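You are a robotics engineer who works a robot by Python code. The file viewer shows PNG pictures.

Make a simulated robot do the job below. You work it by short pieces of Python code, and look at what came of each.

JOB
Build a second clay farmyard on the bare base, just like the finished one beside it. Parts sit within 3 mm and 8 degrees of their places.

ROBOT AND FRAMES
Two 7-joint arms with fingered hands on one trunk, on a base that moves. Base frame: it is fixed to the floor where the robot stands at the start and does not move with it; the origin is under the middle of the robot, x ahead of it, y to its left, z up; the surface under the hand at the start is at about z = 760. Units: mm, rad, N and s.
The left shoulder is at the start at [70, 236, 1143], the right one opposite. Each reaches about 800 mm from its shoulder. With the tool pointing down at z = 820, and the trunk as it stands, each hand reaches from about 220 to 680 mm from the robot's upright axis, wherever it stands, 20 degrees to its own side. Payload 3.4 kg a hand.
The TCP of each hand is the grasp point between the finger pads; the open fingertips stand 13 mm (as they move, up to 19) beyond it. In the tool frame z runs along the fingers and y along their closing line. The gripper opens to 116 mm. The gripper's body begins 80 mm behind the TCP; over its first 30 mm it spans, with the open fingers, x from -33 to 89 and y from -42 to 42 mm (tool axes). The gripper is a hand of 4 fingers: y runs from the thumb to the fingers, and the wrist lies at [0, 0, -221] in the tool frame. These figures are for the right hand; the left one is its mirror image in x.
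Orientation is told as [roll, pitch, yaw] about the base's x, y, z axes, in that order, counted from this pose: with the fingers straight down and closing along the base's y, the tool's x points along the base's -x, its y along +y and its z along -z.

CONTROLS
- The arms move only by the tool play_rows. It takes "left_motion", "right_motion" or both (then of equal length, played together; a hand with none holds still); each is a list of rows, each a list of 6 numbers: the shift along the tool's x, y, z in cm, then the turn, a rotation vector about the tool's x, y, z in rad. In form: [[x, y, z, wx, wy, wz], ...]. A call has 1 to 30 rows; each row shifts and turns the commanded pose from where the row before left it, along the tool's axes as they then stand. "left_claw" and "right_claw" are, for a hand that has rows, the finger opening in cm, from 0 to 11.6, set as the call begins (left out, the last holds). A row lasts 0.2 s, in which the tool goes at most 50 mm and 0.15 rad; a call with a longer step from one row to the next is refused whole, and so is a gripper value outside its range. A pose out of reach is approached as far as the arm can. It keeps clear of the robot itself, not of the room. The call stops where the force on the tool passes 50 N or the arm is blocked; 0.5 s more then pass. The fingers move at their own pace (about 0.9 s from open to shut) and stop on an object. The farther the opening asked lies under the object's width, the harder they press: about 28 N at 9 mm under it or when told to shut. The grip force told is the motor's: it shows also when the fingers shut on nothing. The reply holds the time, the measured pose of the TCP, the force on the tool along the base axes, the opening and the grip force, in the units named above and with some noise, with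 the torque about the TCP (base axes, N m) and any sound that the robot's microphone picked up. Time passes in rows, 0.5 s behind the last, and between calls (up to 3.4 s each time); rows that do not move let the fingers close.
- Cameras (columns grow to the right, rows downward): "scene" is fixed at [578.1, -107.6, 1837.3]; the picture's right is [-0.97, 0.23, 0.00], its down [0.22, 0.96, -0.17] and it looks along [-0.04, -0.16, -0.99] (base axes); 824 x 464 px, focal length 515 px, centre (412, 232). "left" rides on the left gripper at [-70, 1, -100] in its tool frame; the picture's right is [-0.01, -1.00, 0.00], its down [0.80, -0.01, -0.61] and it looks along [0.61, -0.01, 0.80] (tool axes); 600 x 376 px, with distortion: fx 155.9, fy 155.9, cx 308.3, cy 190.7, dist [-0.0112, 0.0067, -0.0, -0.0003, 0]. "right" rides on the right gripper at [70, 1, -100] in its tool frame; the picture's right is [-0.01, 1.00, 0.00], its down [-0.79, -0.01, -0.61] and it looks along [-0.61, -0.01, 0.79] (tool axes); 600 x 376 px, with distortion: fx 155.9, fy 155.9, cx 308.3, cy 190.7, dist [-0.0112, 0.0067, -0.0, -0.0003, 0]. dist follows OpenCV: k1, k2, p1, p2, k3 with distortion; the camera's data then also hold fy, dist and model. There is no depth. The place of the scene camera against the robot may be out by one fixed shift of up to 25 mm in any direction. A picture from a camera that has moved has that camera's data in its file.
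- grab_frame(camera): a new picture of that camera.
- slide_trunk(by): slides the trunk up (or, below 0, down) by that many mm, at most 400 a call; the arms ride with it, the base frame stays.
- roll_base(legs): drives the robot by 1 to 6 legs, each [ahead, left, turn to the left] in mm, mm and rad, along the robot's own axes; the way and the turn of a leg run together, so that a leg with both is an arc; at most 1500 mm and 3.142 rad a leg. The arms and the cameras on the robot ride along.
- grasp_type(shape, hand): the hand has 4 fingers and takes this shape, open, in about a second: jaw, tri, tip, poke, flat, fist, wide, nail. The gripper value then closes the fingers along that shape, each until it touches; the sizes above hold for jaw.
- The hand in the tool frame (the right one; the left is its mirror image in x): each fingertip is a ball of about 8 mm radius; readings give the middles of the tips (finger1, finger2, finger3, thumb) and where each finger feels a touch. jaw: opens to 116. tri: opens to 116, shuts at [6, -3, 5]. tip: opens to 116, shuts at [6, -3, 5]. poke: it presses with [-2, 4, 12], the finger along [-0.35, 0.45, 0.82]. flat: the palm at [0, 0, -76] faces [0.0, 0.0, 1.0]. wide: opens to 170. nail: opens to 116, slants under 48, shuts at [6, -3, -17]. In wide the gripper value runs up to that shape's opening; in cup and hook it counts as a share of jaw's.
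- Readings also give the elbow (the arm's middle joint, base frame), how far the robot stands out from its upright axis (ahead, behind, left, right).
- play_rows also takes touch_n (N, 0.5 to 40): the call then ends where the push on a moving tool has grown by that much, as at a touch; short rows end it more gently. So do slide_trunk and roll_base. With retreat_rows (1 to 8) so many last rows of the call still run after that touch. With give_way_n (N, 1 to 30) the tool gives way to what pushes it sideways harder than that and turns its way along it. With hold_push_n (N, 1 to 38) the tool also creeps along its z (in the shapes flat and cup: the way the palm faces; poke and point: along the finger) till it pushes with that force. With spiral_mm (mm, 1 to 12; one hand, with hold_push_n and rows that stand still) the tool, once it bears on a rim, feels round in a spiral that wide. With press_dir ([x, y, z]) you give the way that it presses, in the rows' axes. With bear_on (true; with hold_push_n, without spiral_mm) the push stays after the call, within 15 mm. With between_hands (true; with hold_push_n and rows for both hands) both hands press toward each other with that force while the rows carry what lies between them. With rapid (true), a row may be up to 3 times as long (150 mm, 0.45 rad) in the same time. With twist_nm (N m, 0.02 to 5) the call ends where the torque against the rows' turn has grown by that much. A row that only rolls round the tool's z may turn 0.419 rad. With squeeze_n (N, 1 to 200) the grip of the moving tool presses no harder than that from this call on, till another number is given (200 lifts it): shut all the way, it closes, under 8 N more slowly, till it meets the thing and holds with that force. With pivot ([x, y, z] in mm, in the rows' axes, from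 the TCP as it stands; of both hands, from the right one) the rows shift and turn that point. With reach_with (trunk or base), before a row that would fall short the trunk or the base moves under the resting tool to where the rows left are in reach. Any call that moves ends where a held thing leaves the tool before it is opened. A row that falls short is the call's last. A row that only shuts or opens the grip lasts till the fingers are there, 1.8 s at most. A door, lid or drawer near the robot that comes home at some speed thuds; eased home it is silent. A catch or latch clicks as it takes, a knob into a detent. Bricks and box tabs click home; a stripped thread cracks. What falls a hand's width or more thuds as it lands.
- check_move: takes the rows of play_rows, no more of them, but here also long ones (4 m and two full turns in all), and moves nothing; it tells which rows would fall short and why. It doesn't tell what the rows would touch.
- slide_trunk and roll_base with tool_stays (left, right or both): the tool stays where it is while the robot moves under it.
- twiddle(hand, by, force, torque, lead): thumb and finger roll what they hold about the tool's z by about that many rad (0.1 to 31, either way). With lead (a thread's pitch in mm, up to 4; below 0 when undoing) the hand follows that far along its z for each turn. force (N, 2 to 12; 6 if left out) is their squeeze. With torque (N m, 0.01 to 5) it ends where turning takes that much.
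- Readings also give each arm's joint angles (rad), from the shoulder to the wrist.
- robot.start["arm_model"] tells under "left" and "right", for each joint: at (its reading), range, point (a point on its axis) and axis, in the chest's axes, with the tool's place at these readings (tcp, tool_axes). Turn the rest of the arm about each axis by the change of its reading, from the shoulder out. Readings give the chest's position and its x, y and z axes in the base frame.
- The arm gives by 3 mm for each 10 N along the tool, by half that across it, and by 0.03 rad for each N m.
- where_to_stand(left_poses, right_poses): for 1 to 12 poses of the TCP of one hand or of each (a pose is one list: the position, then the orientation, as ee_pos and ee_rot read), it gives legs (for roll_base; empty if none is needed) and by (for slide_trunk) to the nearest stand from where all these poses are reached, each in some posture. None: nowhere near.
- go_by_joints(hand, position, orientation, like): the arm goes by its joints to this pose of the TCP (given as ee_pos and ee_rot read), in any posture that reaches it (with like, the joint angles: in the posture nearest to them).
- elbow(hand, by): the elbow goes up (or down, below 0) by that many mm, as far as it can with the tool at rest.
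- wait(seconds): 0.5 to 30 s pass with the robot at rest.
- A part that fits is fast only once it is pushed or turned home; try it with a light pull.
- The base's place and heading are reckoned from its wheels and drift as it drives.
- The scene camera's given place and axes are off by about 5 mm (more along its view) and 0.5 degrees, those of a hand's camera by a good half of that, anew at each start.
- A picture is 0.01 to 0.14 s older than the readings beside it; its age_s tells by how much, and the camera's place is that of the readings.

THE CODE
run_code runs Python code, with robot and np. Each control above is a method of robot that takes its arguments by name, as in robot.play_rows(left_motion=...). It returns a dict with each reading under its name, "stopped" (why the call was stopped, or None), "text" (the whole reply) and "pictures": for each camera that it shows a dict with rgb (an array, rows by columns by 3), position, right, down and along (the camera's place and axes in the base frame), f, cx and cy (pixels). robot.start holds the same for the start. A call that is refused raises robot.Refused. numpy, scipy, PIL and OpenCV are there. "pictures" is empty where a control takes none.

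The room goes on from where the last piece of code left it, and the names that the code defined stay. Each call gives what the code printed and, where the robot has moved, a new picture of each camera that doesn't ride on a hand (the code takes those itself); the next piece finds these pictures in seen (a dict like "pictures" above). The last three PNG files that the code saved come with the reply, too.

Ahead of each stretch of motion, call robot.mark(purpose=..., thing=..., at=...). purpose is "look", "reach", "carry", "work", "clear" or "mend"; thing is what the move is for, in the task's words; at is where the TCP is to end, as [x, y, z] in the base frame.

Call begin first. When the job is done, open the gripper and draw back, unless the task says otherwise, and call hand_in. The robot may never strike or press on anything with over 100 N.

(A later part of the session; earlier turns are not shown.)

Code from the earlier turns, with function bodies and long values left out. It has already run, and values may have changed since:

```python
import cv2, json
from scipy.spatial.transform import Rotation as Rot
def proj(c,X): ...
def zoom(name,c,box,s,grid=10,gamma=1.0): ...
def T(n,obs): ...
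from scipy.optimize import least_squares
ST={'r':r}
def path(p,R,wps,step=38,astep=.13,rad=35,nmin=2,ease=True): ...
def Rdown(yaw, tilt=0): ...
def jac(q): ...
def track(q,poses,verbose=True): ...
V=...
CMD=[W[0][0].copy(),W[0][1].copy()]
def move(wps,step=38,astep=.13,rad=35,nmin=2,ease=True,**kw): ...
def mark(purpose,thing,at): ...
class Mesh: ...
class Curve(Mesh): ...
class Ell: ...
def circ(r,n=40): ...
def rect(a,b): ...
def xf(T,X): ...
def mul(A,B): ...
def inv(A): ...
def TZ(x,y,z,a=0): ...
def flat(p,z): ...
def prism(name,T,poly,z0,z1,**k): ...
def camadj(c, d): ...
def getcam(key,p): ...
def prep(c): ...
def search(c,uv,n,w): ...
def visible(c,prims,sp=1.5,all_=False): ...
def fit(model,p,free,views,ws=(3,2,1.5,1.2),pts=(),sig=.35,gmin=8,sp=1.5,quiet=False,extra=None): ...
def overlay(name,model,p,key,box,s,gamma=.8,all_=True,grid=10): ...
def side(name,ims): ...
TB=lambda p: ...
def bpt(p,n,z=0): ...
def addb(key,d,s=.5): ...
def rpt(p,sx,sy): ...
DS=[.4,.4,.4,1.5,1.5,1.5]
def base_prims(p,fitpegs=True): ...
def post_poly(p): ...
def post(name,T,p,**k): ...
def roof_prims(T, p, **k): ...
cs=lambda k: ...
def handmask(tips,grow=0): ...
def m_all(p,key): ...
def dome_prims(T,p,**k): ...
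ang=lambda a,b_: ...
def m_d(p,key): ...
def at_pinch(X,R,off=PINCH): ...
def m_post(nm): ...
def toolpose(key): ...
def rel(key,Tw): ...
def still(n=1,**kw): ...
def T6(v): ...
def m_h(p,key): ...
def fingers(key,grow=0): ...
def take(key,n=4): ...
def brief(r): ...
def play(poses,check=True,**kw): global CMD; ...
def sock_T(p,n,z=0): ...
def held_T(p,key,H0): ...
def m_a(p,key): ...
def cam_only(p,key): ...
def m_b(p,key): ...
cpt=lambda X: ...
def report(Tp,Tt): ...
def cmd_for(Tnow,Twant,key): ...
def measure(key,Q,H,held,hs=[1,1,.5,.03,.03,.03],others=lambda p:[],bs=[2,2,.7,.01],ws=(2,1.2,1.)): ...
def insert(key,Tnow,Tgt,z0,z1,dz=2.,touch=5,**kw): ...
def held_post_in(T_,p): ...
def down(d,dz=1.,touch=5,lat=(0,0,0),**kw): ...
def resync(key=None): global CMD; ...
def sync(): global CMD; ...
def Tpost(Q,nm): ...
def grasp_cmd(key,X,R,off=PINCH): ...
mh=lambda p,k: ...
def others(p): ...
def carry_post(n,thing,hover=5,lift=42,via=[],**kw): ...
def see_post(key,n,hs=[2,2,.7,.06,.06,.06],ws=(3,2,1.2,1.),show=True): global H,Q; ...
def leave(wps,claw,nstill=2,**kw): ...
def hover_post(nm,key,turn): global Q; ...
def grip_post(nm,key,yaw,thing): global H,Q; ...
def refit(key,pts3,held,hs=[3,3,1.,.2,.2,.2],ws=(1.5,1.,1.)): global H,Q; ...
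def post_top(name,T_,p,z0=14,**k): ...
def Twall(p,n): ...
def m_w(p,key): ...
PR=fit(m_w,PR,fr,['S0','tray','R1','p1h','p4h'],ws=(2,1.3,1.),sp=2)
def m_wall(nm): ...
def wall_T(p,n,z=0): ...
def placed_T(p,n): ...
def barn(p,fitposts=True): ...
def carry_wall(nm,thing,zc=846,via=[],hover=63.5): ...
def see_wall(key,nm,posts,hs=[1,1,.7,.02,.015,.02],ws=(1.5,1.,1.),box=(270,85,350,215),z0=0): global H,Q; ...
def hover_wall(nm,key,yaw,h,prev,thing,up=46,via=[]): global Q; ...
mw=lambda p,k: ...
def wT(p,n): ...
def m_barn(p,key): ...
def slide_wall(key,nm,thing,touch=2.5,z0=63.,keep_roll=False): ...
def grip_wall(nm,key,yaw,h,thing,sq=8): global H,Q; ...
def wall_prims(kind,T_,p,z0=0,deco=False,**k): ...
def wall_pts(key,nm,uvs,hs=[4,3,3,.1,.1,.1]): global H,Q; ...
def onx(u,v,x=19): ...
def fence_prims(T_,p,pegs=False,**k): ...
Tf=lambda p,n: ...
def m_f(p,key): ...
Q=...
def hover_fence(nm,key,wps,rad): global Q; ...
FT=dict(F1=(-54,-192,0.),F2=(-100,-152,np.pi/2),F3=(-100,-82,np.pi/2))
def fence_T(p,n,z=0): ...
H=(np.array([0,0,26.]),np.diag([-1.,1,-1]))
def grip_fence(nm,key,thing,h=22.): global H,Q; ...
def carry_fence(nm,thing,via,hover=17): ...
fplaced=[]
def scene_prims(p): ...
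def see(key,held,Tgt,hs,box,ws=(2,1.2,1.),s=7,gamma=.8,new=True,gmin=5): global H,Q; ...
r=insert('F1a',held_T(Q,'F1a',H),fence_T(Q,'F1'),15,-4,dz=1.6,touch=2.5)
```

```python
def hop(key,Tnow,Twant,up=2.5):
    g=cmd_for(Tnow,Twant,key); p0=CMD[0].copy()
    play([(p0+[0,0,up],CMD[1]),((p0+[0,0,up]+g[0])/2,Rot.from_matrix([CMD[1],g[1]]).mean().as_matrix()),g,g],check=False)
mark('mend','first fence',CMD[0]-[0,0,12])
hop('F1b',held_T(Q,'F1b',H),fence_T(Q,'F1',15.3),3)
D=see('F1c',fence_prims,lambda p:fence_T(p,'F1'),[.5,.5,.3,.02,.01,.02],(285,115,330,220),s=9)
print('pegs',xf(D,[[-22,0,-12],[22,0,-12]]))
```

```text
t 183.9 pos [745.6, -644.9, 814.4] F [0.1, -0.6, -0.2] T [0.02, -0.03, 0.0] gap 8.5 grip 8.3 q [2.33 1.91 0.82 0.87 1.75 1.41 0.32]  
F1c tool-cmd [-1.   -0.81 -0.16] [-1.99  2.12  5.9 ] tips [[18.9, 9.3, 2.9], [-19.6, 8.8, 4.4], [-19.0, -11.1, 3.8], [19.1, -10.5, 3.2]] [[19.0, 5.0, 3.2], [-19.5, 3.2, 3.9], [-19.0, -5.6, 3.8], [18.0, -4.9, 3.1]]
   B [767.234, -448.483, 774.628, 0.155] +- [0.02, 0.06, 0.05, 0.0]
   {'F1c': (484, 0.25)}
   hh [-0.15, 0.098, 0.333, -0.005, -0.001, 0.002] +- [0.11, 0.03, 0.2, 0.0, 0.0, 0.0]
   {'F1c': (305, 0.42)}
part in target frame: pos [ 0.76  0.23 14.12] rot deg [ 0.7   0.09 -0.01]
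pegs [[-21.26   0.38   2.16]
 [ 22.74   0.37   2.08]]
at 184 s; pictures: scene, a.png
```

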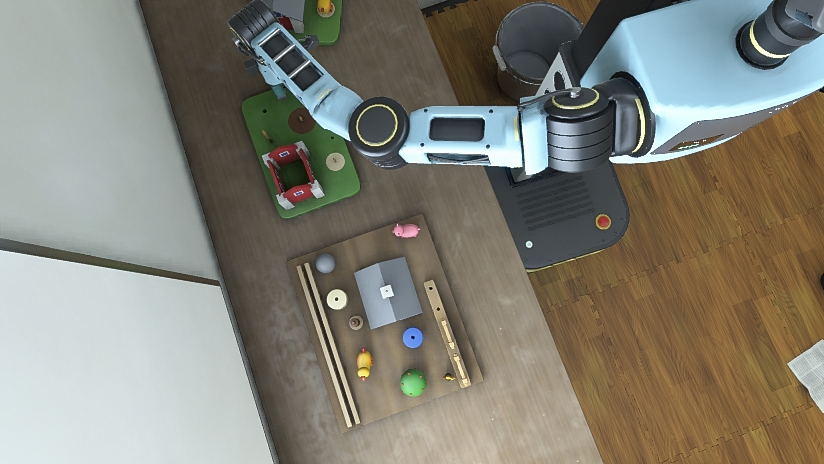

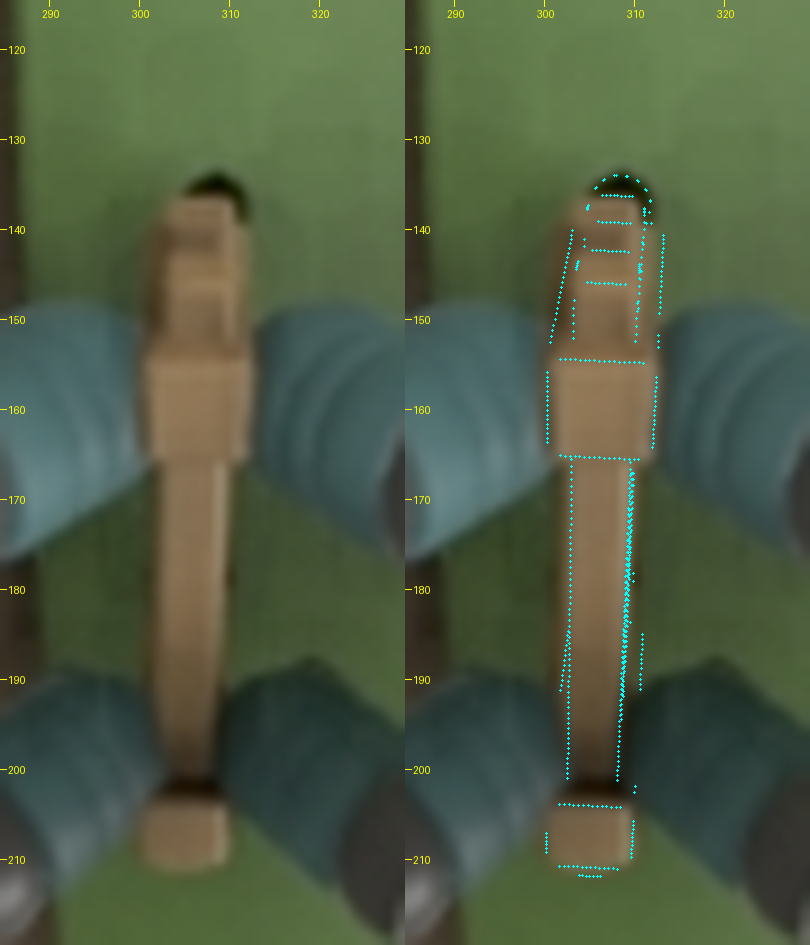

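```python
im=V['F1c']['img']; np.set_printoptions(linewidth=200)
print('u   ',np.arange(298,317))
for v in (134,135,137,140,144,148,160,180,195,207):
    print(v,'L',im[v,298:317].mean(1).round().astype(int),' RG',(im[v,298:317,0]-im[v,298:317,1]).round().astype(int))
c=getcam('F1c',Q); Th=held_T(Q,'F1c',H)
print(proj(c,xf(Th,[[-30.5,0,7],[-26,0,0],[-22,0,-12],[-22,0,30],[0,0,26.5],[22,0,30]])),proj(c,xf(fence_T(Q,'F1'),[[-22,0,0],[22,0,0]])))
```

```text
u    [298 299 300 301 302 303 304 305 306 307 308 309 310 311 312 313 314 315 316]
134 L [64 64 64 64 65 67 70 71 68 52 31 26 51 66 74 73 72 73 75]  RG [-21 -21 -20 -20 -20 -20 -20 -18 -16 -14 -12 -12 -14 -17 -20 -20 -21 -22 -21]
135 L [61 61 63 60 61 65 68 62 34 13  6  4 14 36 66 72 72 73 75]  RG [-21 -20 -20 -19 -19 -17 -15 -12  -8  -4  -3  -4  -7 -12 -16 -19 -20 -21 -21]
137 L [53 53 54 54 57 67 77 79 79 80 80 75 62 22 38 62 64 64 69]  RG [-19 -19 -18 -16 -11  -3   6  12  15  16  16  14   9   0 -10 -16 -18 -20 -20]
140 L [50 51 53 50 49 53 65 71 72 74 74 81 94 83 70 66 66 65 66]  RG [-16 -15 -10  -2   8  14  18  20  20  21  21  21  18  10  -2 -12 -17 -18 -18]
144 L [44 45 46 47 46 60 84 90 89 88 86 88 96 89 78 64 62 61 64]  RG [-13 -11  -4   6  14  19  22  25  26  25  25  26  24  17   4  -9 -16 -18 -18]
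148 L [41 43 42 37 40 58 81 85 84 83 81 84 97 81 70 66 64 64 64]  RG [-14 -10  -2   6  14  18  22  23  24  24  24  24  22  16   5  -8 -15 -17 -18]
160 L [77 72 56 69 97 99 97 97 96 96 95 91 89 94 84 51 47 55 52]  RG [-22 -13   1  15  23  26  26  26  27  26  26  26  24  21  12  -1 -13 -20 -21]
180 L [36 35 34 34 54 79 87 85 84 84 92 85 41 40 43 43 44 47 48]  RG [-11 -10  -7   0  10  19  22  24  23  23  21  14   2  -7 -12 -13 -14 -14 -15]
195 L [40 38 35 33 38 50 51 51 51 50 36 16 17 21 23 27 33 34 32]  RG [-17 -16 -13  -7   3  10  14  14  14  12   8   1  -6  -9 -10 -11 -12 -14 -14]
207 L [65 60 58 69 72 74 75 75 78 80 83 95 66 51 55 54 44 40 41]  RG [-12  -5   6  15  18  20  20  20  21  21  20  14   2  -9 -15 -16 -16 -16 -16]
[[308.14 136.41]
 [308.34 139.15]
 [308.77 139.02]
 [306.27 160.12]
 [305.82 183.87]
 [305.01 207.53]] [[308.44 137.37]
 [307.1  178.56]]
at 184 s; pictures: none, as the robot has not moved
```

```python
src=open('lib.py').read()
src=src.replace("        if ok.any(): out.append((k,I[ok],X[ok],uv[ok]))","""        if c.get('sil') and ok.any():
            tg=m.tang(I,o); d=X-o; Ld=np.linalg.norm(d,axis=1)[:,None]; nn=np.cross(tg,d); nn/=np.linalg.norm(nn,axis=1)[:,None]+1e-9
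            hit=[]
            for s_ in(-1,1):
                Y=o+(d+s_*nn*Ld*1.0/156)*3; h=np.zeros(len(X),bool)
                for m2 in prims:
                    if m2.fit and m2.occ: h|=m2.hides(o,Y)
                hit.append(h)
            ok&=hit[0]!=hit[1]
        if ok.any(): out.append((k,I[ok],X[ok],uv[ok]))""")
open('lib.py','w').write(src); exec(src)
def chroma(key,w):
    "a copy of the view that shows only one colour difference; only outlines are fitted in it"
    c={k:v for k,v in V[key].items() if k!='spl'}; f=V[key]['img']@np.array(w,float)
    c['img']=np.stack([f,f*0,f*0],-1); c['sil']=True; V[key+'#']=c; return key+'#'
def fence_fix(key,nm):
    global Q,H
    k2=chroma(key,[3,-3,0]); mh=lambda p,k:fence_prims(held_T(p,k,H),p); Q['hh']=np.zeros(6)
    Q2=fit(mh,Q,dict(hh=[.02,1,.02,.05,.0005,.03],fb=1,ft=1),[k2],ws=(2.5,2,1.5),sp=1,gmin=8)
    Q['hh']=Q2['hh']
    overlay('a.png',lambda p,k:base_prims(p)+fence_prims(held_T(p,k,H),p,pegs=True),Q,key,(285,120,330,220),8)
    H=mul(inv(toolpose(key)),held_T(Q,key,H)); Q['hh']=np.zeros(6)
    D=report(held_T(Q,key,H),fence_T(Q,nm)); print('pegs',xf(D,[[-22,0,-12],[22,0,-12]]).tolist()); return D
D=fence_fix('F1c','F1')
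```

```text
hh [0.006, -0.49, 0.003, 0.057, 0.0, 0.005] +- [0.0195, 0.0311, 0.0198, 0.0031, 0.0005, 0.0017]
   fb 8.648 +- 0.07
   ft 6.174 +- 0.08
   {'F1c#': (156, 0.26)}
part in target frame: pos [ 0.82 -1.53 14.19] rot deg [-2.56 -0.04 -0.28]
pegs [[-21.17481652048837, -1.9592231516056535, 2.1834899604964413], [22.824630055711694, -2.1770501695126074, 2.218878918989093]]
at 184 s; pictures: a.png
```

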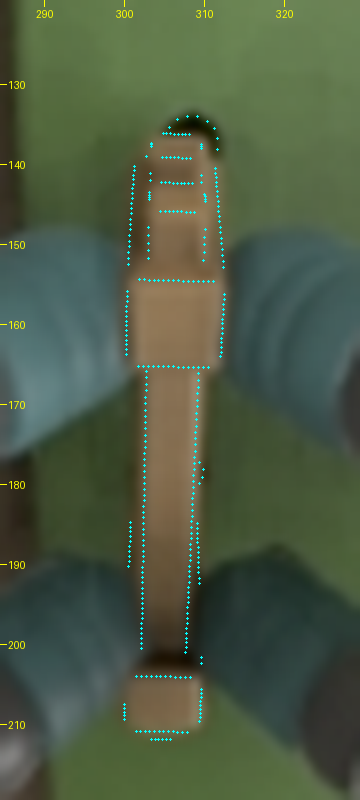

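```python
def seeF(key,nm):
    global Q
    take(key); Q=dict(PR); Q['hh']=np.zeros(6)
    Q=fit(lambda p,k:scene_prims(p)+fence_prims(held_T(p,k,H),p,fit=False),Q,dict(B=[3,3,2,.02]),[key],ws=(4,2,1.2,1.),sp=1,quiet=True)
    return fence_fix(key,nm)
g=cmd_for(held_T(Q,'F1c',H),fence_T(Q,'F1',14.2),'F1c'); move([g],step=6,astep=.05,nmin=2,ease=False)
D=seeF('F1d','F1')
if np.abs(xf(D,[0,0,-12])[:2]).max()<1.2:
    mark('work','first fence',CMD[0]-[0,0,14])
    r=insert('F1d',held_T(Q,'F1d',H),fence_T(Q,'F1'),13.8,-4,dz=1.6,touch=2.5)
    if r['stopped']: sync()
    D=seeF('F1e','F1')
```

```text
t 184.8 pos [745.3, -645.2, 813.6] F [0.8, -0.2, 0.1] T [0.02, -0.01, -0.02] gap 8.4 grip 8.2 q [2.27 1.95 0.84 0.82 1.8  1.46 0.33]  
F1d tool-cmd [ 0.65 -2.03 -0.05] [-3.7  -1.75  9.98] tips [[18.9, 9.3, 2.9], [-19.6, 8.8, 4.4], [-19.0, -11.1, 3.8], [19.0, -10.5, 3.8]] [[19.1, 5.0, 3.6], [-18.9, 3.1, 3.9], [-19.1, -5.2, 3.6], [18.3, -5.0, 4.3]]
   hh [0.01, -0.147, 0.004, -0.005, 0.0, -0.002] +- [0.0196, 0.029, 0.0198, 0.003, 0.0005, 0.0016]
   fb 8.683 +- 0.07
   ft 6.239 +- 0.08
   {'F1d#': (163, 0.25)}
part in target frame: pos [-0.19 -0.18 14.36] rot deg [ 0.16 -0.17  0.32]
pegs [[-22.149966902203726, -0.26729234155464154, 2.2922345781608318], [21.849140937732717, -0.019916737963199815, 2.4238195331695085]]
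t 187.8 pos [744.7, -644.2, 802.4] F [-0.1, 0.1, 1.4] T [-0.01, 0.0, -0.02] gap 8.4 grip 8.5 q [2.29 1.97 0.85 0.79 1.79 1.44 0.34] STOPPED stopped in row 12 (right hand): the force on the tool changed by as much as was asked; the commanded pose now lies on the row's line, as far along as the tool got {'stopped in row 12 (right hand)': "the force on the tool changed by as much as was asked; the commanded pose now lies on the row's line, as far along as the tool got"}
   sync [-0.08 -0.21  6.48]
F1e tool-cmd [-1.14 -2.56 -0.19] [-1.91 -2.5   5.42] tips [[18.9, 9.3, 2.9], [-19.6, 8.8, 4.4], [-19.0, -11.1, 3.8], [19.0, -10.5, 3.8]] [[20.1, 4.5, 3.0], [-18.6, 3.0, 4.0], [-18.7, -4.8, 3.9], [17.9, -5.2, 3.4]]
   hh [-0.011, -0.029, -0.005, 0.0, -0.0, -0.005] +- [0.0196, 0.0314, 0.0198, 0.0034, 0.0005, 0.0017]
   fb 8.66 +- 0.07
   ft 6.326 +- 0.08
   {'F1e#': (170, 0.31)}
part in target frame: pos [-0.32  0.2   2.43] rot deg [ 0.09 -0.07  0.11]
pegs [[-22.30343738540484, 0.17632104595518377, -9.600411575558205], [21.69645111379281, 0.26074114327061704, -9.548591643704524]]
at 188 s; pictures: scene, a.png
```

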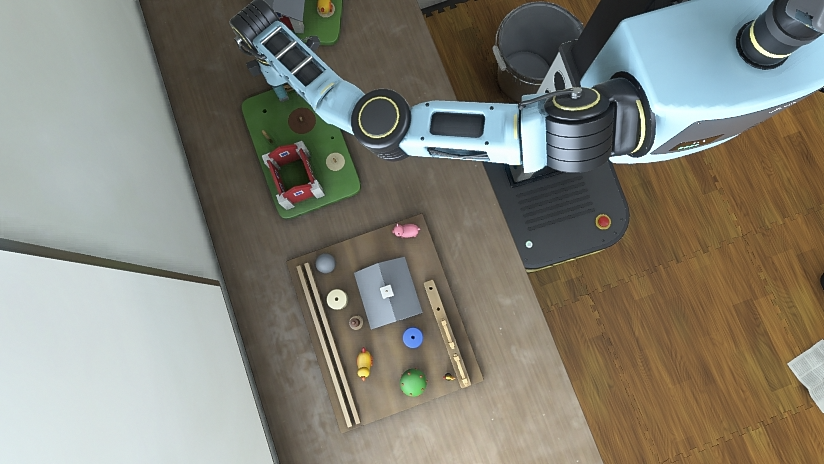

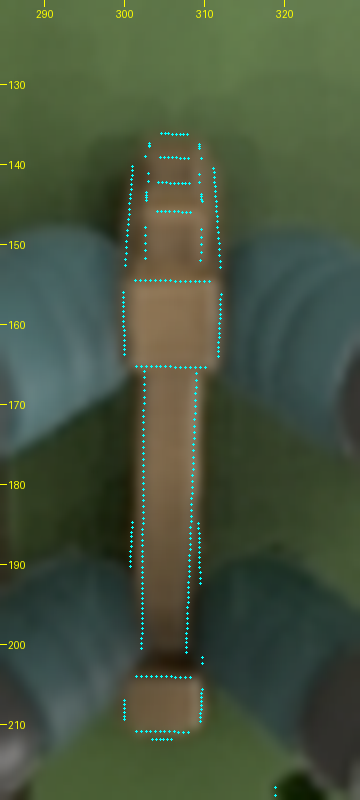

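```python
Q5=dict(PR); yb=np.radians(74.2-90)
cen=np.array([723.6,-837.8]); Q5['B2']=np.array([cen[0],cen[1],773.5,yb]); Q5['fz']=0.; Q5['d_m1']=np.zeros(6); Q5['d_m2']=np.zeros(6)
TB2=lambda p:TZ(*p['B2'])
def m_fin(p,key):
    T_=TB2(p); pr=[Curve('mud',xf(T_,flat(circ(p['rmud'])+p['mud'],p['zd']))),Curve('nest',xf(T_,flat(circ(p['rnest'])+p['nest'],p['zd'])))]
    for n,(x,y,a) in FT.items(): pr+=fence_prims(mul(T_,TZ(x,y,p['fz'],a)),p)
    pr+=roof_prims(mul(T_,TZ(0,0,p['rz'])),p)
    pr+=[Ell('pig',xf(T_,[-52,-120,22]),T_[1]@np.diag([15,25,15.]),fit=False),Ell('pigh',xf(T_,[-52,-100,35]),14.,fit=False),Ell('hen',xf(T_,[-88,-8,20]),T_[1]@np.diag([15,26,15.]),fit=False),Ell('henh',xf(T_,[-88,-24,35]),13.,fit=False)]
    return pr
Q5['rz']=57.5
Q5=fit(m_fin,Q5,dict(B2=[3,3,3,.02],fz=3,rz=3,d_m1=DS,d_m2=DS),['m1','m2'],ws=(3,2,1.2,1),sp=1.5,gmin=5)
side('a.png',[overlay(None,m_fin,Q5,'m2',(275,110,400,205),8),overlay(None,m_fin,Q5,'m1',(345,30,435,150),7)])
```

```text
B2 [722.754, -837.261, 773.44, -0.279] +- [0.31, 0.32, 0.42, 0.0]
   fz 1.476 +- 0.3
   rz 58.003 +- 0.3
   d_m1 [0.26, 0.03, 0.161, -1.68, 1.466, 0.38] +- [0.3, 0.31, 0.3, 0.79, 0.79, 1.05]
   d_m2 [-0.164, -0.251, -0.111, -3.192, -1.163, 0.382] +- [0.3, 0.31, 0.29, 0.76, 0.59, 1.04]
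   {'m1': (795, 0.28), 'm2': (932, 0.43)}
at 188 s; pictures: a.png
```

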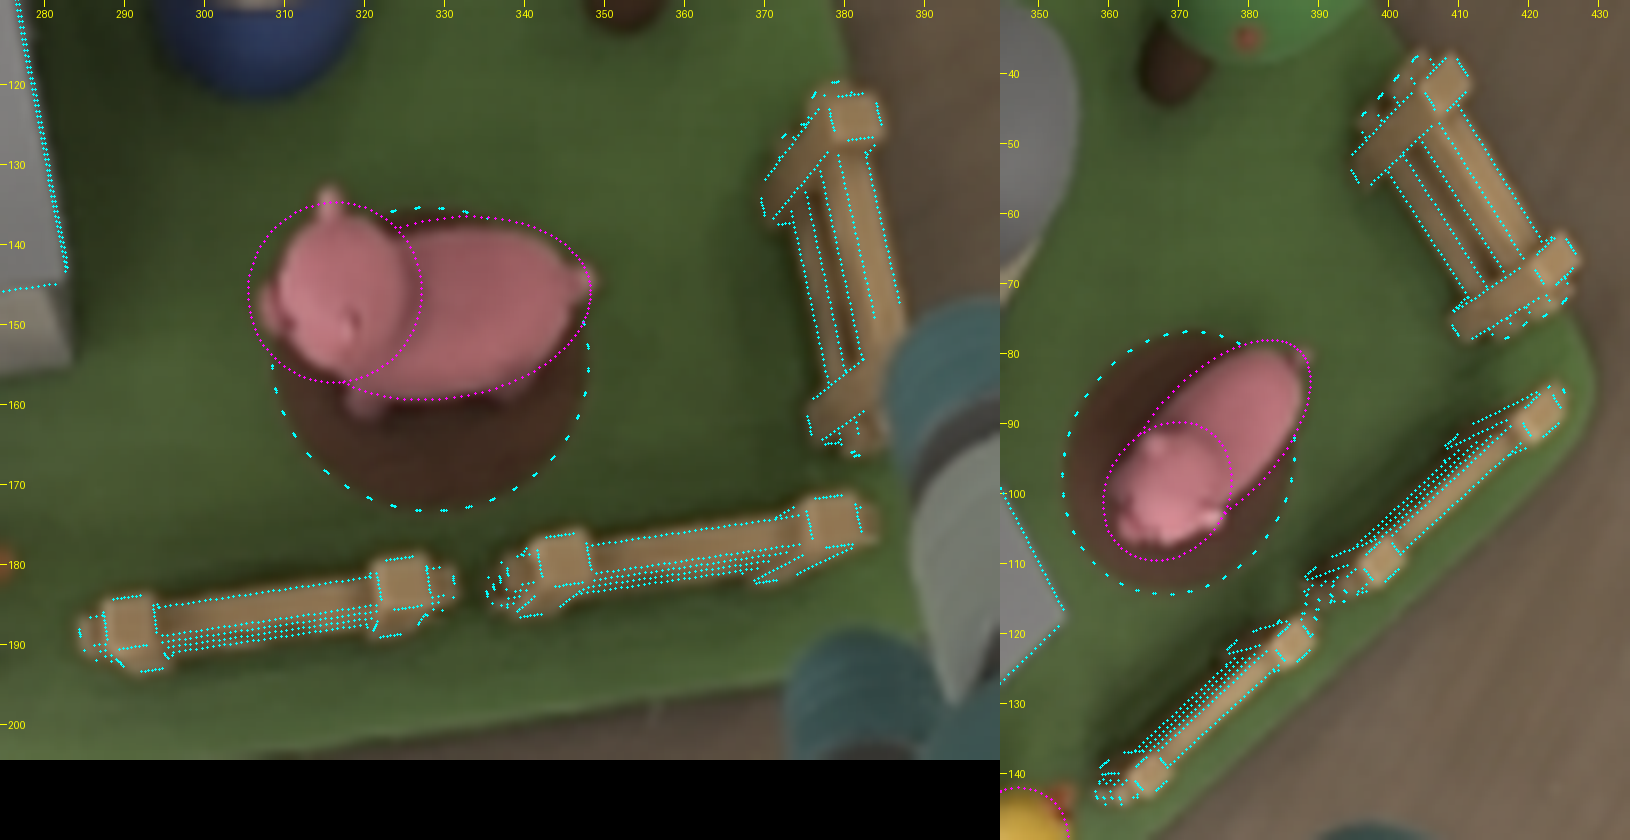

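```python
z0=ST['r']['right_ee_pos'][2]
still(4,hold_push_n=5); sync()
print('sank',z0-ST['r']['right_ee_pos'][2])
take('F1f'); Q=dict(PR); Q['hh']=np.zeros(6)
Q=fit(lambda p,k:scene_prims(p)+fence_prims(held_T(p,k,H),p,fit=False),Q,dict(B=[3,3,2,.02]),['F1f'],ws=(4,2,1.2,1.),sp=1,quiet=True)
Q=fit(lambda p,k:fence_prims(held_T(p,k,H),p),Q,dict(hh=[.5,.01,1,.001,.01,.001]),['F1f'],ws=(1.5,1.),sp=1)
report(held_T(Q,'F1f',H),fence_T(Q,'F1'))
```

```text
t 188.8 pos [744.3, -644.2, 802.1] F [0.09, 0.07, 2.62] T [0.01, -0.04, -0.01] gap 8.4 grip 7.6 q [2.29 1.97 0.85 0.79 1.79 1.44 0.34]  
   sync [-0.42 -0.06 -2.78]
sank 0.2999999999999545
F1f tool-cmd [-1.18 -2.46  2.2 ] [-2.55 -2.89  5.37] tips [[18.9, 9.3, 2.9], [-19.6, 8.8, 4.4], [-18.9, -9.8, 3.7], [19.0, -10.5, 3.8]] [[18.6, 4.2, 3.0], [-19.6, 3.0, 3.3], [-18.8, -5.0, 3.7], [17.9, -5.7, 3.9]]
   hh [0.765, 0.004, -1.386, 0.0, 0.01, -0.001] +- [0.18, 0.01, 0.32, 0.0, 0.0, 0.0]
   {'F1f': (228, 0.56)}
part in target frame: pos [-1.67  0.11  3.5 ] rot deg [0.   0.48 0.15]
at 189 s; pictures: scene
```

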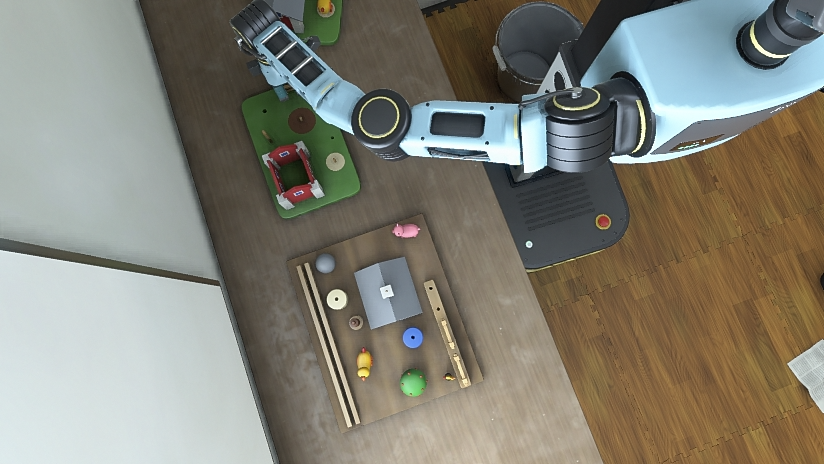

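```python
fplaced.append('F1')
def scene_prims(p):
    return base_prims(p)+barn(p,False)+sum([fence_prims(fence_T(p,n,1.5),p,fit=False) for n in fplaced],[])+sum([f(p) for f in EXTRA],[])
EXTRA=[]
mark('clear','first fence',CMD[0]+[0,0,45])
still(1,right_claw=2.2)
mark('reach','second fence',[PR['F2'][0],PR['F2'][1],807])
hover_fence('F2','F2h',[(np.r_[CMD[0][:2],850],CMD[1]),(np.array([660,-570,858.]),Rdown(.45)),(np.array([610,-400,858.]),Rdown(.95))],[16,50,50])
```

```text
t 190.9 pos [744.5, -644.4, 802.0] F [-0.2, 0.17, 0.93] T [-0.01, 0.01, 0.04] gap 21.1 grip 0.0 q [2.29 1.97 0.85 0.79 1.79 1.44 0.34]  
t 195.2 pos [528.0, -72.0, 832.9] F [0.3, 0.7, 0.2] T [-0.01, 0.0, 0.01] gap 22.6 grip 0.1 q [ 2.22  0.07  2.32  2.11  1.18  0.64 -0.19]  
F2h tool-cmd [-4.48  0.26 -2.09] [-5.71  0.11  3.52] tips [[19.1, 18.8, 4.1], [-18.9, 18.8, 4.3], [-19.1, -19.5, 4.5], [18.8, -18.8, 4.6]] None
   F2 [533.487, -72.025, 1.698] +- [0.03, 0.11, 0.0]
   zf 781.021 +- 0.25
   {'F2h': (368, 0.49)}
at 195 s; pictures: scene, a.png
```

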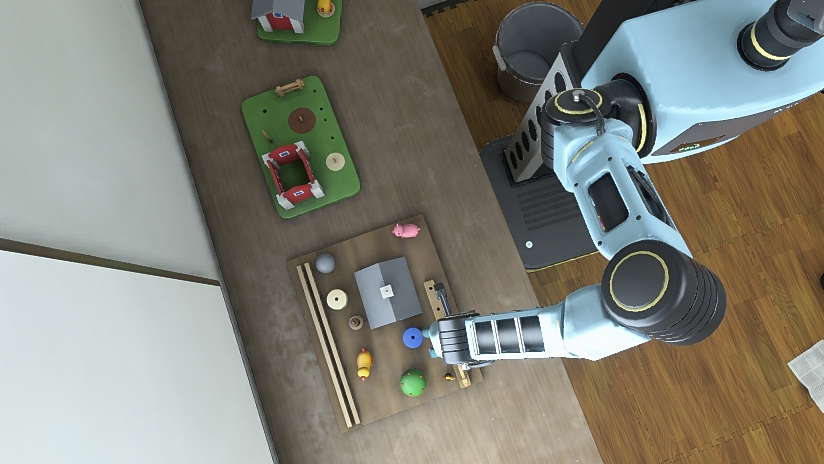

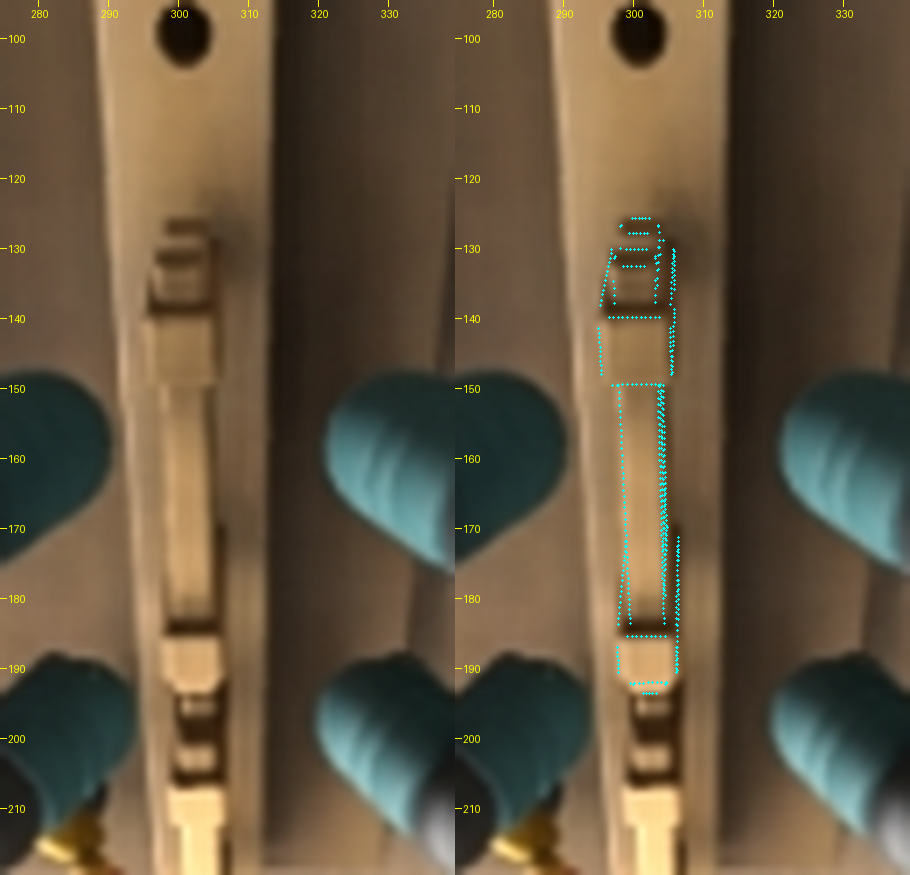

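```python
HF=mul(inv(toolpose('F1e')),held_T(dict(hh=np.zeros(6)),'F1e',H)); print(HF[0],np.degrees(Rot.from_matrix(HF[1]@np.diag([-1,1,-1])).as_rotvec()))
def grip_fence(nm,key,thing,h=22.):
    global Q,H
    Tw=Tf(Q,nm); g=grasp_cmd(key,xf(Tw,[0,0,h]),Rdown(Q[nm][2]),np.array([0,0,5.])); mark('reach',thing,g[0])
    move([(g[0]+[0,0,14],g[1]),g],step=14,rad=6)
    still(6,right_claw=0,squeeze_n=8); take(nm+'g')
    H=(HF[0].copy(),HF[1].copy())
grip_fence('F2','F2h','second fence')
assert all(ST['r']['right_touch'])
sync()
carry_fence('F2','second fence',[(np.array([625,-420,874.]),Rdown(1.71))],hover=16)
take('F2a'); Q=dict(PR); Q['hh']=np.zeros(6)
Q=fit(lambda p,k:scene_prims(p)+fence_prims(held_T(p,k,H),p,fit=False),Q,dict(B=[3,3,2,.02]),['F2a'],ws=(4,2,1.2,1.),sp=1)
side('b.png',[zoom(None,V['F1d'],(285,120,330,220),9,gamma=.8),zoom(None,V['F2a'],(285,120,330,220),9,gamma=.8)])
def vprof(key,u0,u1):
    f=V[key]['img'][:,u0:u1].mean(1); g=np.linalg.norm(np.gradient(cv2.resize(f[None].astype(np.float32),(3760,1),interpolation=cv2.INTER_CUBIC)[0],axis=0),axis=1)*10
    vv=(np.arange(3760)+.5)/10-.5; return [(round(vv[i],1),int(g[i])) for i in range(1280,2200) if g[i]>g[i-1] and g[i]>=g[i+1] and g[i]>9]
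print(vprof('F1d',304,309)); print(vprof('F2a',304,309))
```

```text
[-0.05 -1.5  25.6 ] [ 0.62 -0.29  2.14]
t 196.4 pos [535.0, -72.4, 809.7] F [0.6, -0.3, -0.3] T [-0.01, -0.02, 0.01] gap 22.6 grip 0.1 q [ 2.18  0.14  2.36  2.07  1.24  0.58 -0.26]  
t 198.4 pos [535.0, -72.5, 809.6] F [0.12, 0.17, 0.15] T [0.04, -0.01, -0.03] gap 5.0 grip 8.2 q [ 2.18  0.14  2.36  2.07  1.24  0.58 -0.26]  
F2g tool-cmd [-3.04 -1.81 -2.41] [-1.31 -0.44  4.28] tips [[19.4, 10.6, 4.8], [-18.8, 11.5, 3.9], [-19.0, -9.2, 4.0], [18.5, -8.5, 4.6]] [[19.6, 5.9, 5.3], [-18.6, 5.6, 3.3], [-18.9, -3.4, 3.6], [19.2, -2.7, 3.2]]
   sync [-2.38 -0.81 -1.54]
t 203.5 pos [695.2, -614.3, 816.1] F [0.3, -0.2, -0.4] T [0.03, 0.01, -0.05] gap 3.7 grip 8.2 q [ 2.56  1.67  0.83  1.31  1.58  1.32 -1.49]  
F2a tool-cmd [ 2.06 -1.14  0.45] [-2.69 -0.71  5.49] tips [[19.9, 10.8, 4.3], [-19.8, 9.8, 4.6], [-19.0, -8.3, 3.7], [18.8, -9.5, 4.8]] [[19.7, 5.1, 4.1], [-18.6, 4.9, 4.4], [-19.4, -3.3, 3.9], [18.7, -4.0, 4.9]]
   B [768.853, -449.22, 772.851, 0.155] +- [0.07, 0.08, 0.09, 0.0]
   {'F2a': (255, 0.17)}
[(np.float64(133.4), 9), (np.float64(135.0), 53), (np.float64(136.6), 89), (np.float64(137.6), 16), (np.float64(140.0), 9), (np.float64(143.0), 14), (np.float64(145.4), 11), (np.float64(147.0), 11), (np.float64(153.0), 15), (np.float64(154.0), 19), (np.float64(155.0), 11), (np.float64(164.6), 10), (np.float64(195.0), 12), (np.float64(196.0), 12), (np.float64(197.0), 12), (np.float64(200.2), 12), (np.float64(201.0), 13), (np.float64(202.0), 9), (np.float64(203.0), 40), (np.float64(204.0), 51), (np.float64(205.0), 30), (np.float64(210.0), 12), (np.float64(211.0), 28)]
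[(np.float64(133.0), 10), (np.float64(134.0), 25), (np.float64(135.0), 29), (np.float64(136.6), 36), (np.float64(138.0), 9), (np.float64(139.0), 24), (np.float64(140.0), 24), (np.float64(142.2), 61), (np.float64(145.0), 17), (np.float64(146.0), 27), (np.float64(147.0), 15), (np.float64(153.0), 13), (np.float64(154.0), 18), (np.float64(155.0), 16), (np.float64(156.0), 14), (np.float64(164.4), 15), (np.float64(166.0), 23), (np.float64(197.0), 12), (np.float64(198.0), 12), (np.float64(200.0), 21), (np.float64(201.0), 45), (np.float64(203.0), 27), (np.float64(204.0), 85), (np.float64(205.0), 91), (np.float64(206.0), 42), (np.float64(210.4), 22), (np.float64(212.0), 45), (np.float64(219.4), 13)]
at 204 s; pictures: scene, b.png
```

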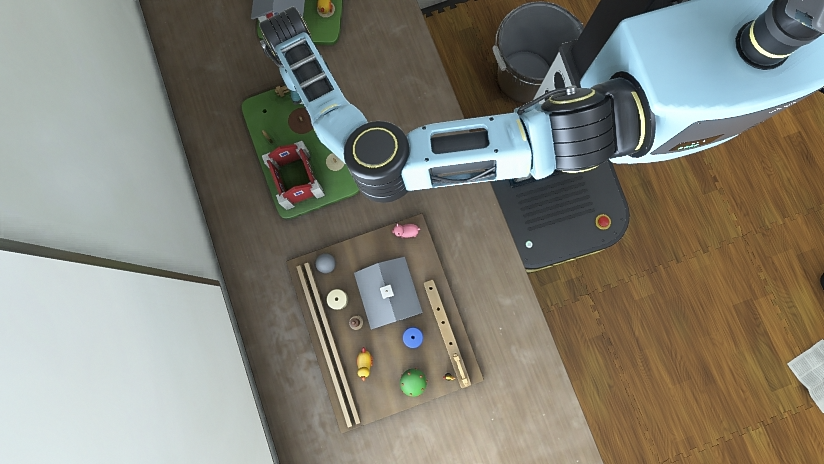

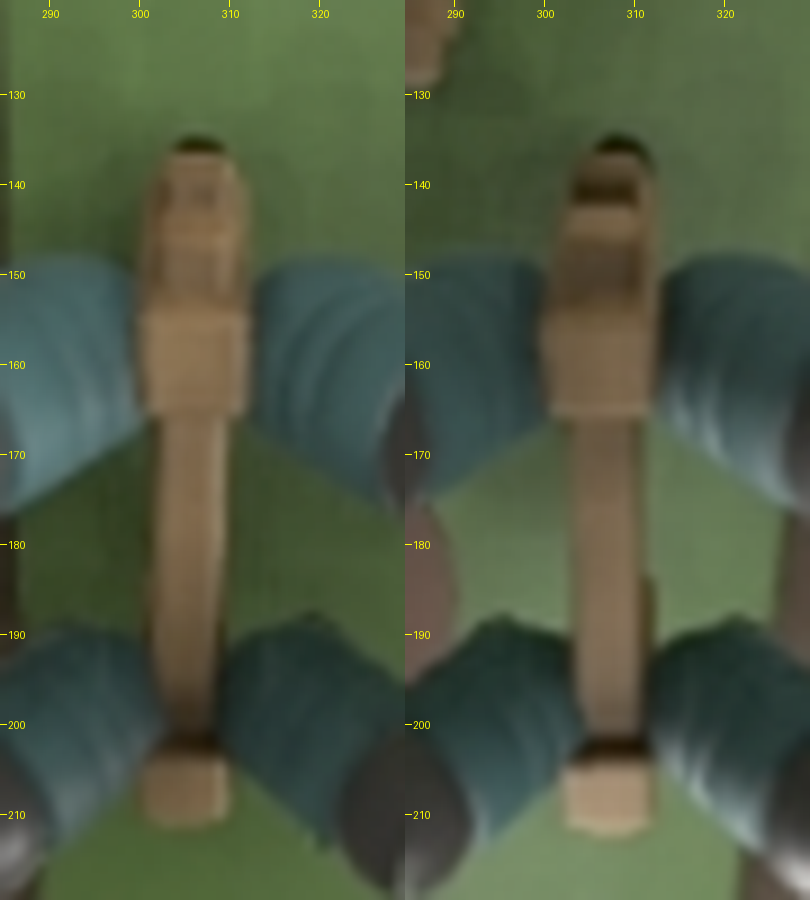

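```python
def fence_v(key,vs):
    global Q,H
    X=[[-30.5,0,6.9],[-26,0,30],[-18,0,30],[18,0,30],[26,0,30]]; c=getcam(key,Q); hs=np.array([1,1e-3,1,1e-5,.015,1e-5])
    ref=proj(getcam('F1e',Q),xf(held_T(dict(hh=np.zeros(6)),'F1e',HF),X))[:,1]-[136.4,154.0,165.2,203.9,211.2]
    f=lambda x:np.r_[(proj(c,xf(held_T(dict(hh=x),key,H),X))[:,1]-ref-vs)/.25,x/hs]
    s_=least_squares(f,np.zeros(6),x_scale=hs); print('dv',s_.x,s_.fun[:5]*.25); H=mul(inv(toolpose(key)),held_T(dict(hh=s_.x),key,H))
fence_v('F2a',[136.4,154.4,165.8,204.6,212.0])
D=fence_fix('F2a','F2')
def finish_fence(nm,k0,thing):
    global D
    key=k0
    for i in range(2):
        if np.abs(xf(D,[[-22,0,-12],[22,0,-12]])[:,:2]-[[-22,0],[22,0]]).max()<.9: break
        g=cmd_for(held_T(Q,key,H),fence_T(Q,nm,14.5),key); move([g],step=6,astep=.05,nmin=2,ease=False)
        key=k0+str(i); D=seeF(key,nm)
    mark('work',thing,CMD[0]-[0,0,12])
    r=insert(key,held_T(Q,key,H),fence_T(Q,nm),14,-3,dz=1.6,touch=3)
    if r['stopped']: sync()
    D=seeF(k0+'z',nm)
finish_fence('F2','F2a','second fence')
```

```text
dv [ 0.25  0.   -1.15  0.    0.   -0.  ] [ 0.16  0.01 -0.1  -0.01 -0.09]
   hh [0.006, 0.705, 0.002, -0.031, 0.0, -0.038] +- [0.0196, 0.029, 0.0198, 0.003, 0.0005, 0.0016]
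   fb 8.596 +- 0.08
   ft 6.046 +- 0.06
   {'F2a#': (211, 0.23)}
part in target frame: pos [-1.01  0.3  18.03] rot deg [1.76 0.28 2.52]
pegs [[-23.059383523041216, -0.3054055402042519, 6.124649628768989], [20.897496032516006, 1.63322831414429, 5.939073453003992]]
t 204.4 pos [695.8, -611.9, 812.1] F [-0.1, -0.2, -0.1] T [-0.02, -0.01, 0.03] gap 3.7 grip 8.1 q [ 2.56  1.66  0.84  1.33  1.61  1.3  -1.48]  
F2a0 tool-cmd [ 2.86 -0.17  0.79] [-3.6  -2.14  4.57] tips [[19.9, 10.8, 4.3], [-19.8, 9.8, 4.6], [-19.0, -8.3, 3.7], [18.8, -9.5, 4.8]] [[19.1, 5.6, 4.3], [-19.4, 4.9, 4.1], [-19.6, -2.2, 4.9], [19.2, -3.4, 4.2]]
   hh [0.006, 0.006, 0.002, -0.0, 0.0, -0.002] +- [0.0196, 0.0287, 0.0198, 0.003, 0.0005, 0.0016]
   fb 8.52 +- 0.07
   ft 6.131 +- 0.06
   {'F2a0#': (211, 0.23)}
part in target frame: pos [ 0.71 -0.74 13.25] rot deg [-0.07  0.06  0.11]
pegs [[-21.29850404035468, -0.7912214004866427, 1.269261178814686], [22.701396723729516, -0.7091622335238629, 1.2245505105013184]]
t 207.4 pos [694.8, -613.4, 801.9] F [0.2, -2.2, -0.8] T [-0.03, 0.01, 0.0] gap 5.7 grip 7.8 q [ 2.57  1.67  0.85  1.32  1.61  1.28 -1.48] STOPPED stopped in row 12 (right hand): the force on the tool changed by as much as was asked; the commanded pose now lies on the row's line, as far along as the tool got {'stopped in row 12 (right hand)': "the force on the tool changed by as much as was asked; the commanded pose now lies on the row's line, as far along as the tool got"}
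   sync [3.63 1.17 6.7 ]
F2az tool-cmd [-1.91 -2.01 -1.21] [-6.52 -3.07  6.22] tips [[19.9, 10.8, 4.3], [-19.8, 9.8, 4.6], [-18.7, -9.1, 3.8], [18.5, -9.2, 4.5]] [[18.2, 3.8, 4.0], [-18.9, 4.9, 4.9], [-19.3, -4.2, 3.4], [18.8, -4.9, 4.2]]
   hh [0.011, -0.054, 0.009, -0.003, 0.0, 0.003] +- [0.0196, 0.0313, 0.0198, 0.0033, 0.0005, 0.0017]
   fb 8.6 +- 0.08
   ft 6.223 +- 0.07
   {'F2az#': (214, 0.25)}
part in target frame: pos [ 0.46 -0.07  3.49] rot deg [ 0.12  0.18 -0.19]
pegs [[-21.581808791779416, 0.027203218539545354, -8.436139273824997], [22.417727711579538, -0.11822885008851403, -8.576271365054675]]
at 207 s; pictures: scene, a.png
```

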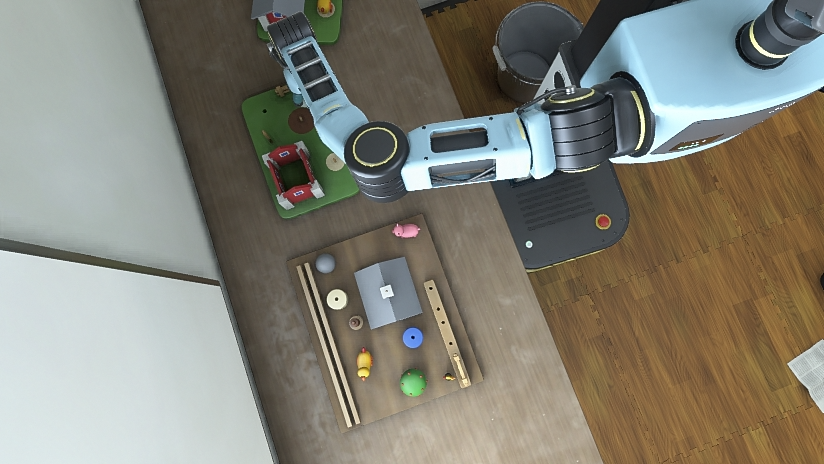

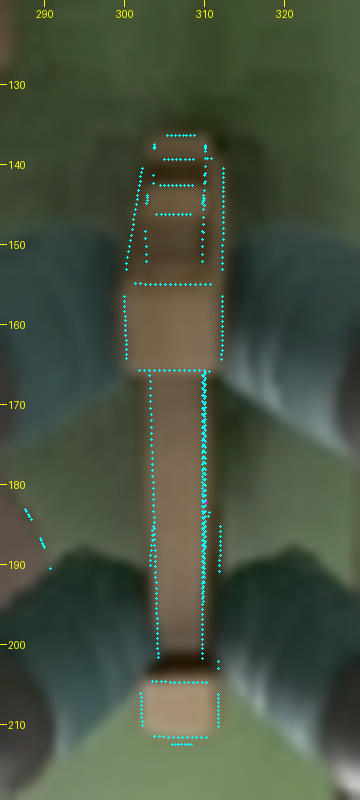

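```python
fplaced.append('F2')
mark('clear','second fence',CMD[0]+[0,0,45])
still(1,right_claw=2.0)
mark('reach','third fence',[PR['F3'][0],PR['F3'][1],807])
hover_fence('F3','F3h',[(np.r_[CMD[0][:2],850],CMD[1]),(np.array([610,-400,858.]),Rdown(1.71))],[16,60])
c4=cs('p4h')
T('vane comb',[(c4,436,152.3),(cs('tray'),345.7,238),(cs('S0'),452.7,377.3)]);T('vane tail',[(c4,421.7,145.5),(cs('tray'),340,234.7),(cs('S0'),444,376.5)])
zoom('b.png',V['F3h'],(250,120,340,215),10,gamma=.9)
```

```text
t 208.5 pos [694.8, -612.1, 802.5] F [0.23, -0.86, 0.15] T [0.03, -0.02, -0.01] gap 20.7 grip 0.1 q [ 2.57  1.67  0.85  1.32  1.61  1.27 -1.48]  
t 213.1 pos [519.2, -1.5, 832.1] F [0.4, 0.2, -0.2] T [-0.01, 0.0, 0.02] gap 20.2 grip 0.2 q [ 2.06 -0.07  2.3   1.9   1.2   0.81  0.02]  
F3h tool-cmd [-5.57 -0.74 -3.44] [-3.46 -0.27  8.54] tips [[19.0, 18.0, 4.1], [-18.7, 18.1, 5.4], [-19.5, -18.0, 3.7], [18.3, -17.5, 4.5]] None
   F3 [523.846, -0.578, 1.704] +- [0.03, 0.11, 0.0]
   zf 781.468 +- 0.25
   {'F3h': (367, 0.48)}
vane comb [541.6   12.32 794.89] [[-1.1, 0.5], [0.8, 0.1], [-0.6, -0.1]]
vane tail [556.73   7.77 790.03] [[-0.2, 0.7], [0.1, -0.1], [-0.2, -0.2]]
at 213 s; pictures: scene, a.png, b.png
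```

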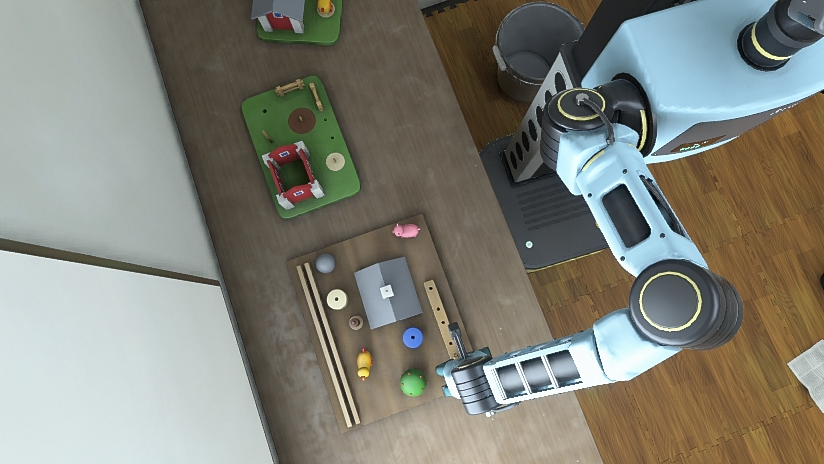

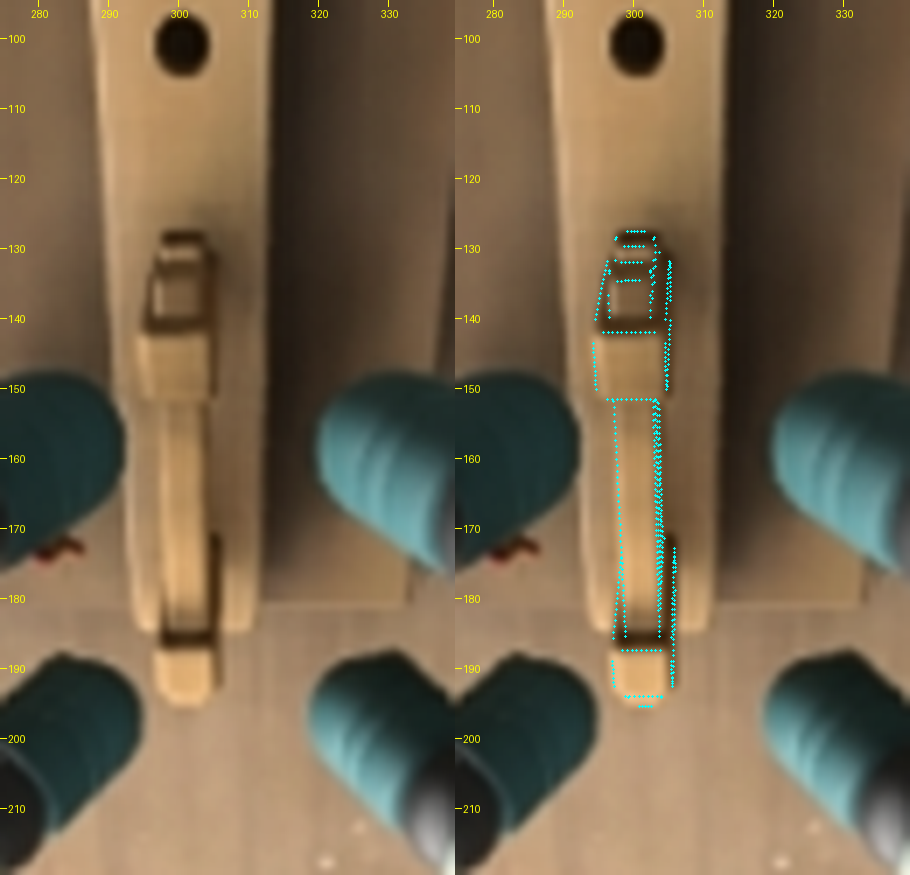

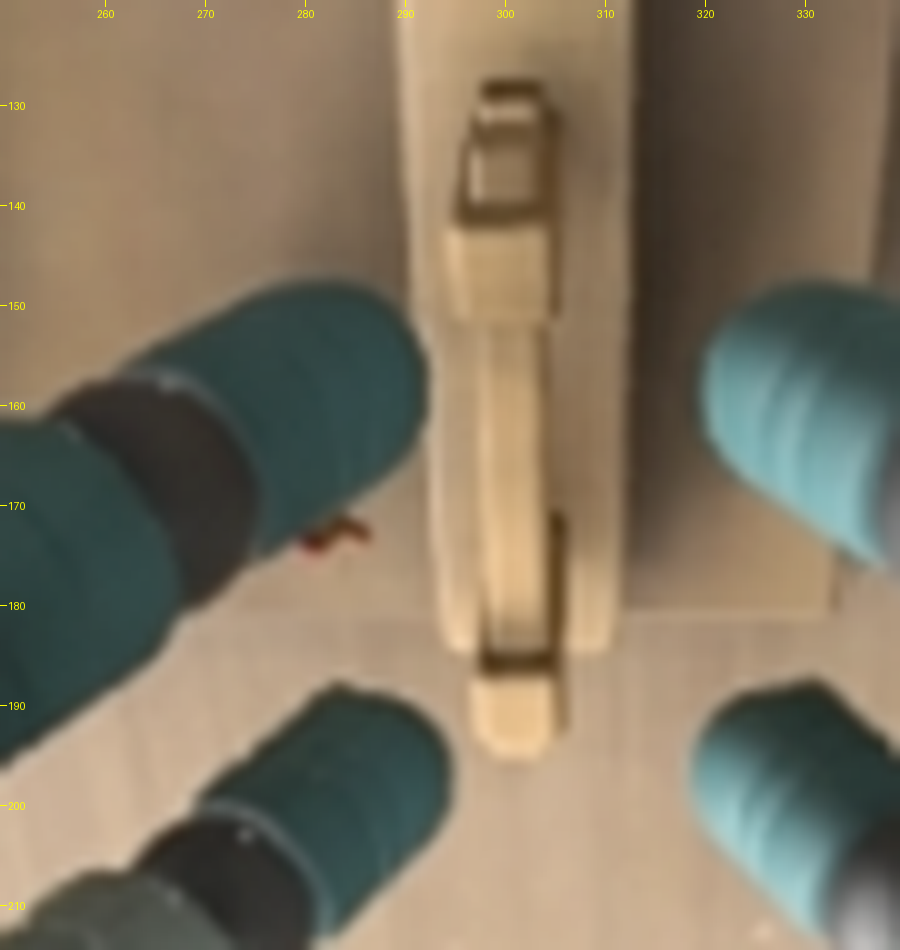

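```python
Tw=Tf(Q,'F3'); g=grasp_cmd('F3h',xf(Tw,[0,0,24.5]),Rdown(Q['F3'][2]),np.array([0,0,5.])); mark('reach','third fence',g[0])
move([(g[0]+[0,0,16],g[1]),g],step=10,rad=4,right_claw=1.6)
still(6,right_claw=0,squeeze_n=8); take('F3g')
assert all(ST['r']['right_touch'])
H=(HF[0]+[0,0,2.],HF[1].copy())
sync()
carry_fence('F3','third fence',[(np.array([620,-420,876.]),Rdown(1.71))],hover=16)
take('F3a'); Q=dict(PR); Q['hh']=np.zeros(6)
Q=fit(lambda p,k:scene_prims(p)+fence_prims(held_T(p,k,H),p,fit=False),Q,dict(B=[3,3,2,.02]),['F3a'],ws=(4,2,1.2,1.),sp=1)
zoom('b.png',V['F3a'],(285,120,330,220),10,grid=5,gamma=.8)
```

```text
t 214.3 pos [525.7, -0.2, 811.8] F [0.4, -0.2, 0.6] T [0.02, -0.01, 0.0] gap 16.4 grip 0.2 q [ 2.01 -0.03  2.33  1.85  1.23  0.79  0.  ]  
t 216.5 pos [525.6, -0.2, 811.8] F [0.19, -0.07, 0.19] T [0.0, -0.02, 0.0] gap 5.7 grip 8.7 q [ 2.01 -0.03  2.33  1.85  1.23  0.79  0.  ]  
F3g tool-cmd [-5.49 -0.68 -3.52] [-6.48 -0.42 13.44] tips [[19.1, 11.3, 3.9], [-18.9, 9.1, 3.6], [-19.4, -10.7, 4.5], [18.5, -8.7, 4.0]] [[19.5, 5.7, 4.6], [-18.1, 3.5, 3.6], [-18.6, -5.1, 4.3], [18.3, -4.0, 3.3]]
   sync [-3.9  -1.05 -2.41]
t 221.7 pos [683.5, -543.3, 817.9] F [0.2, 0.0, -0.2] T [0.02, -0.01, -0.01] gap 4.3 grip 7.8 q [ 2.64  1.34  1.02  1.59  1.34  1.06 -1.49]  
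F3a tool-cmd [2.19 1.47 0.96] [-4.9   3.65  4.39] tips [[19.1, 11.3, 3.9], [-18.9, 9.1, 3.6], [-18.9, -10.5, 4.2], [19.2, -9.6, 5.2]] [[19.1, 5.0, 4.2], [-17.8, 3.7, 3.6], [-19.2, -4.9, 4.0], [19.3, -4.7, 4.9]]
   B [769.456, -448.501, 772.778, 0.153] +- [0.05, 0.02, 0.06, 0.0]
   {'F3a': (550, 0.28)}
at 222 s; pictures: scene, b.png
```

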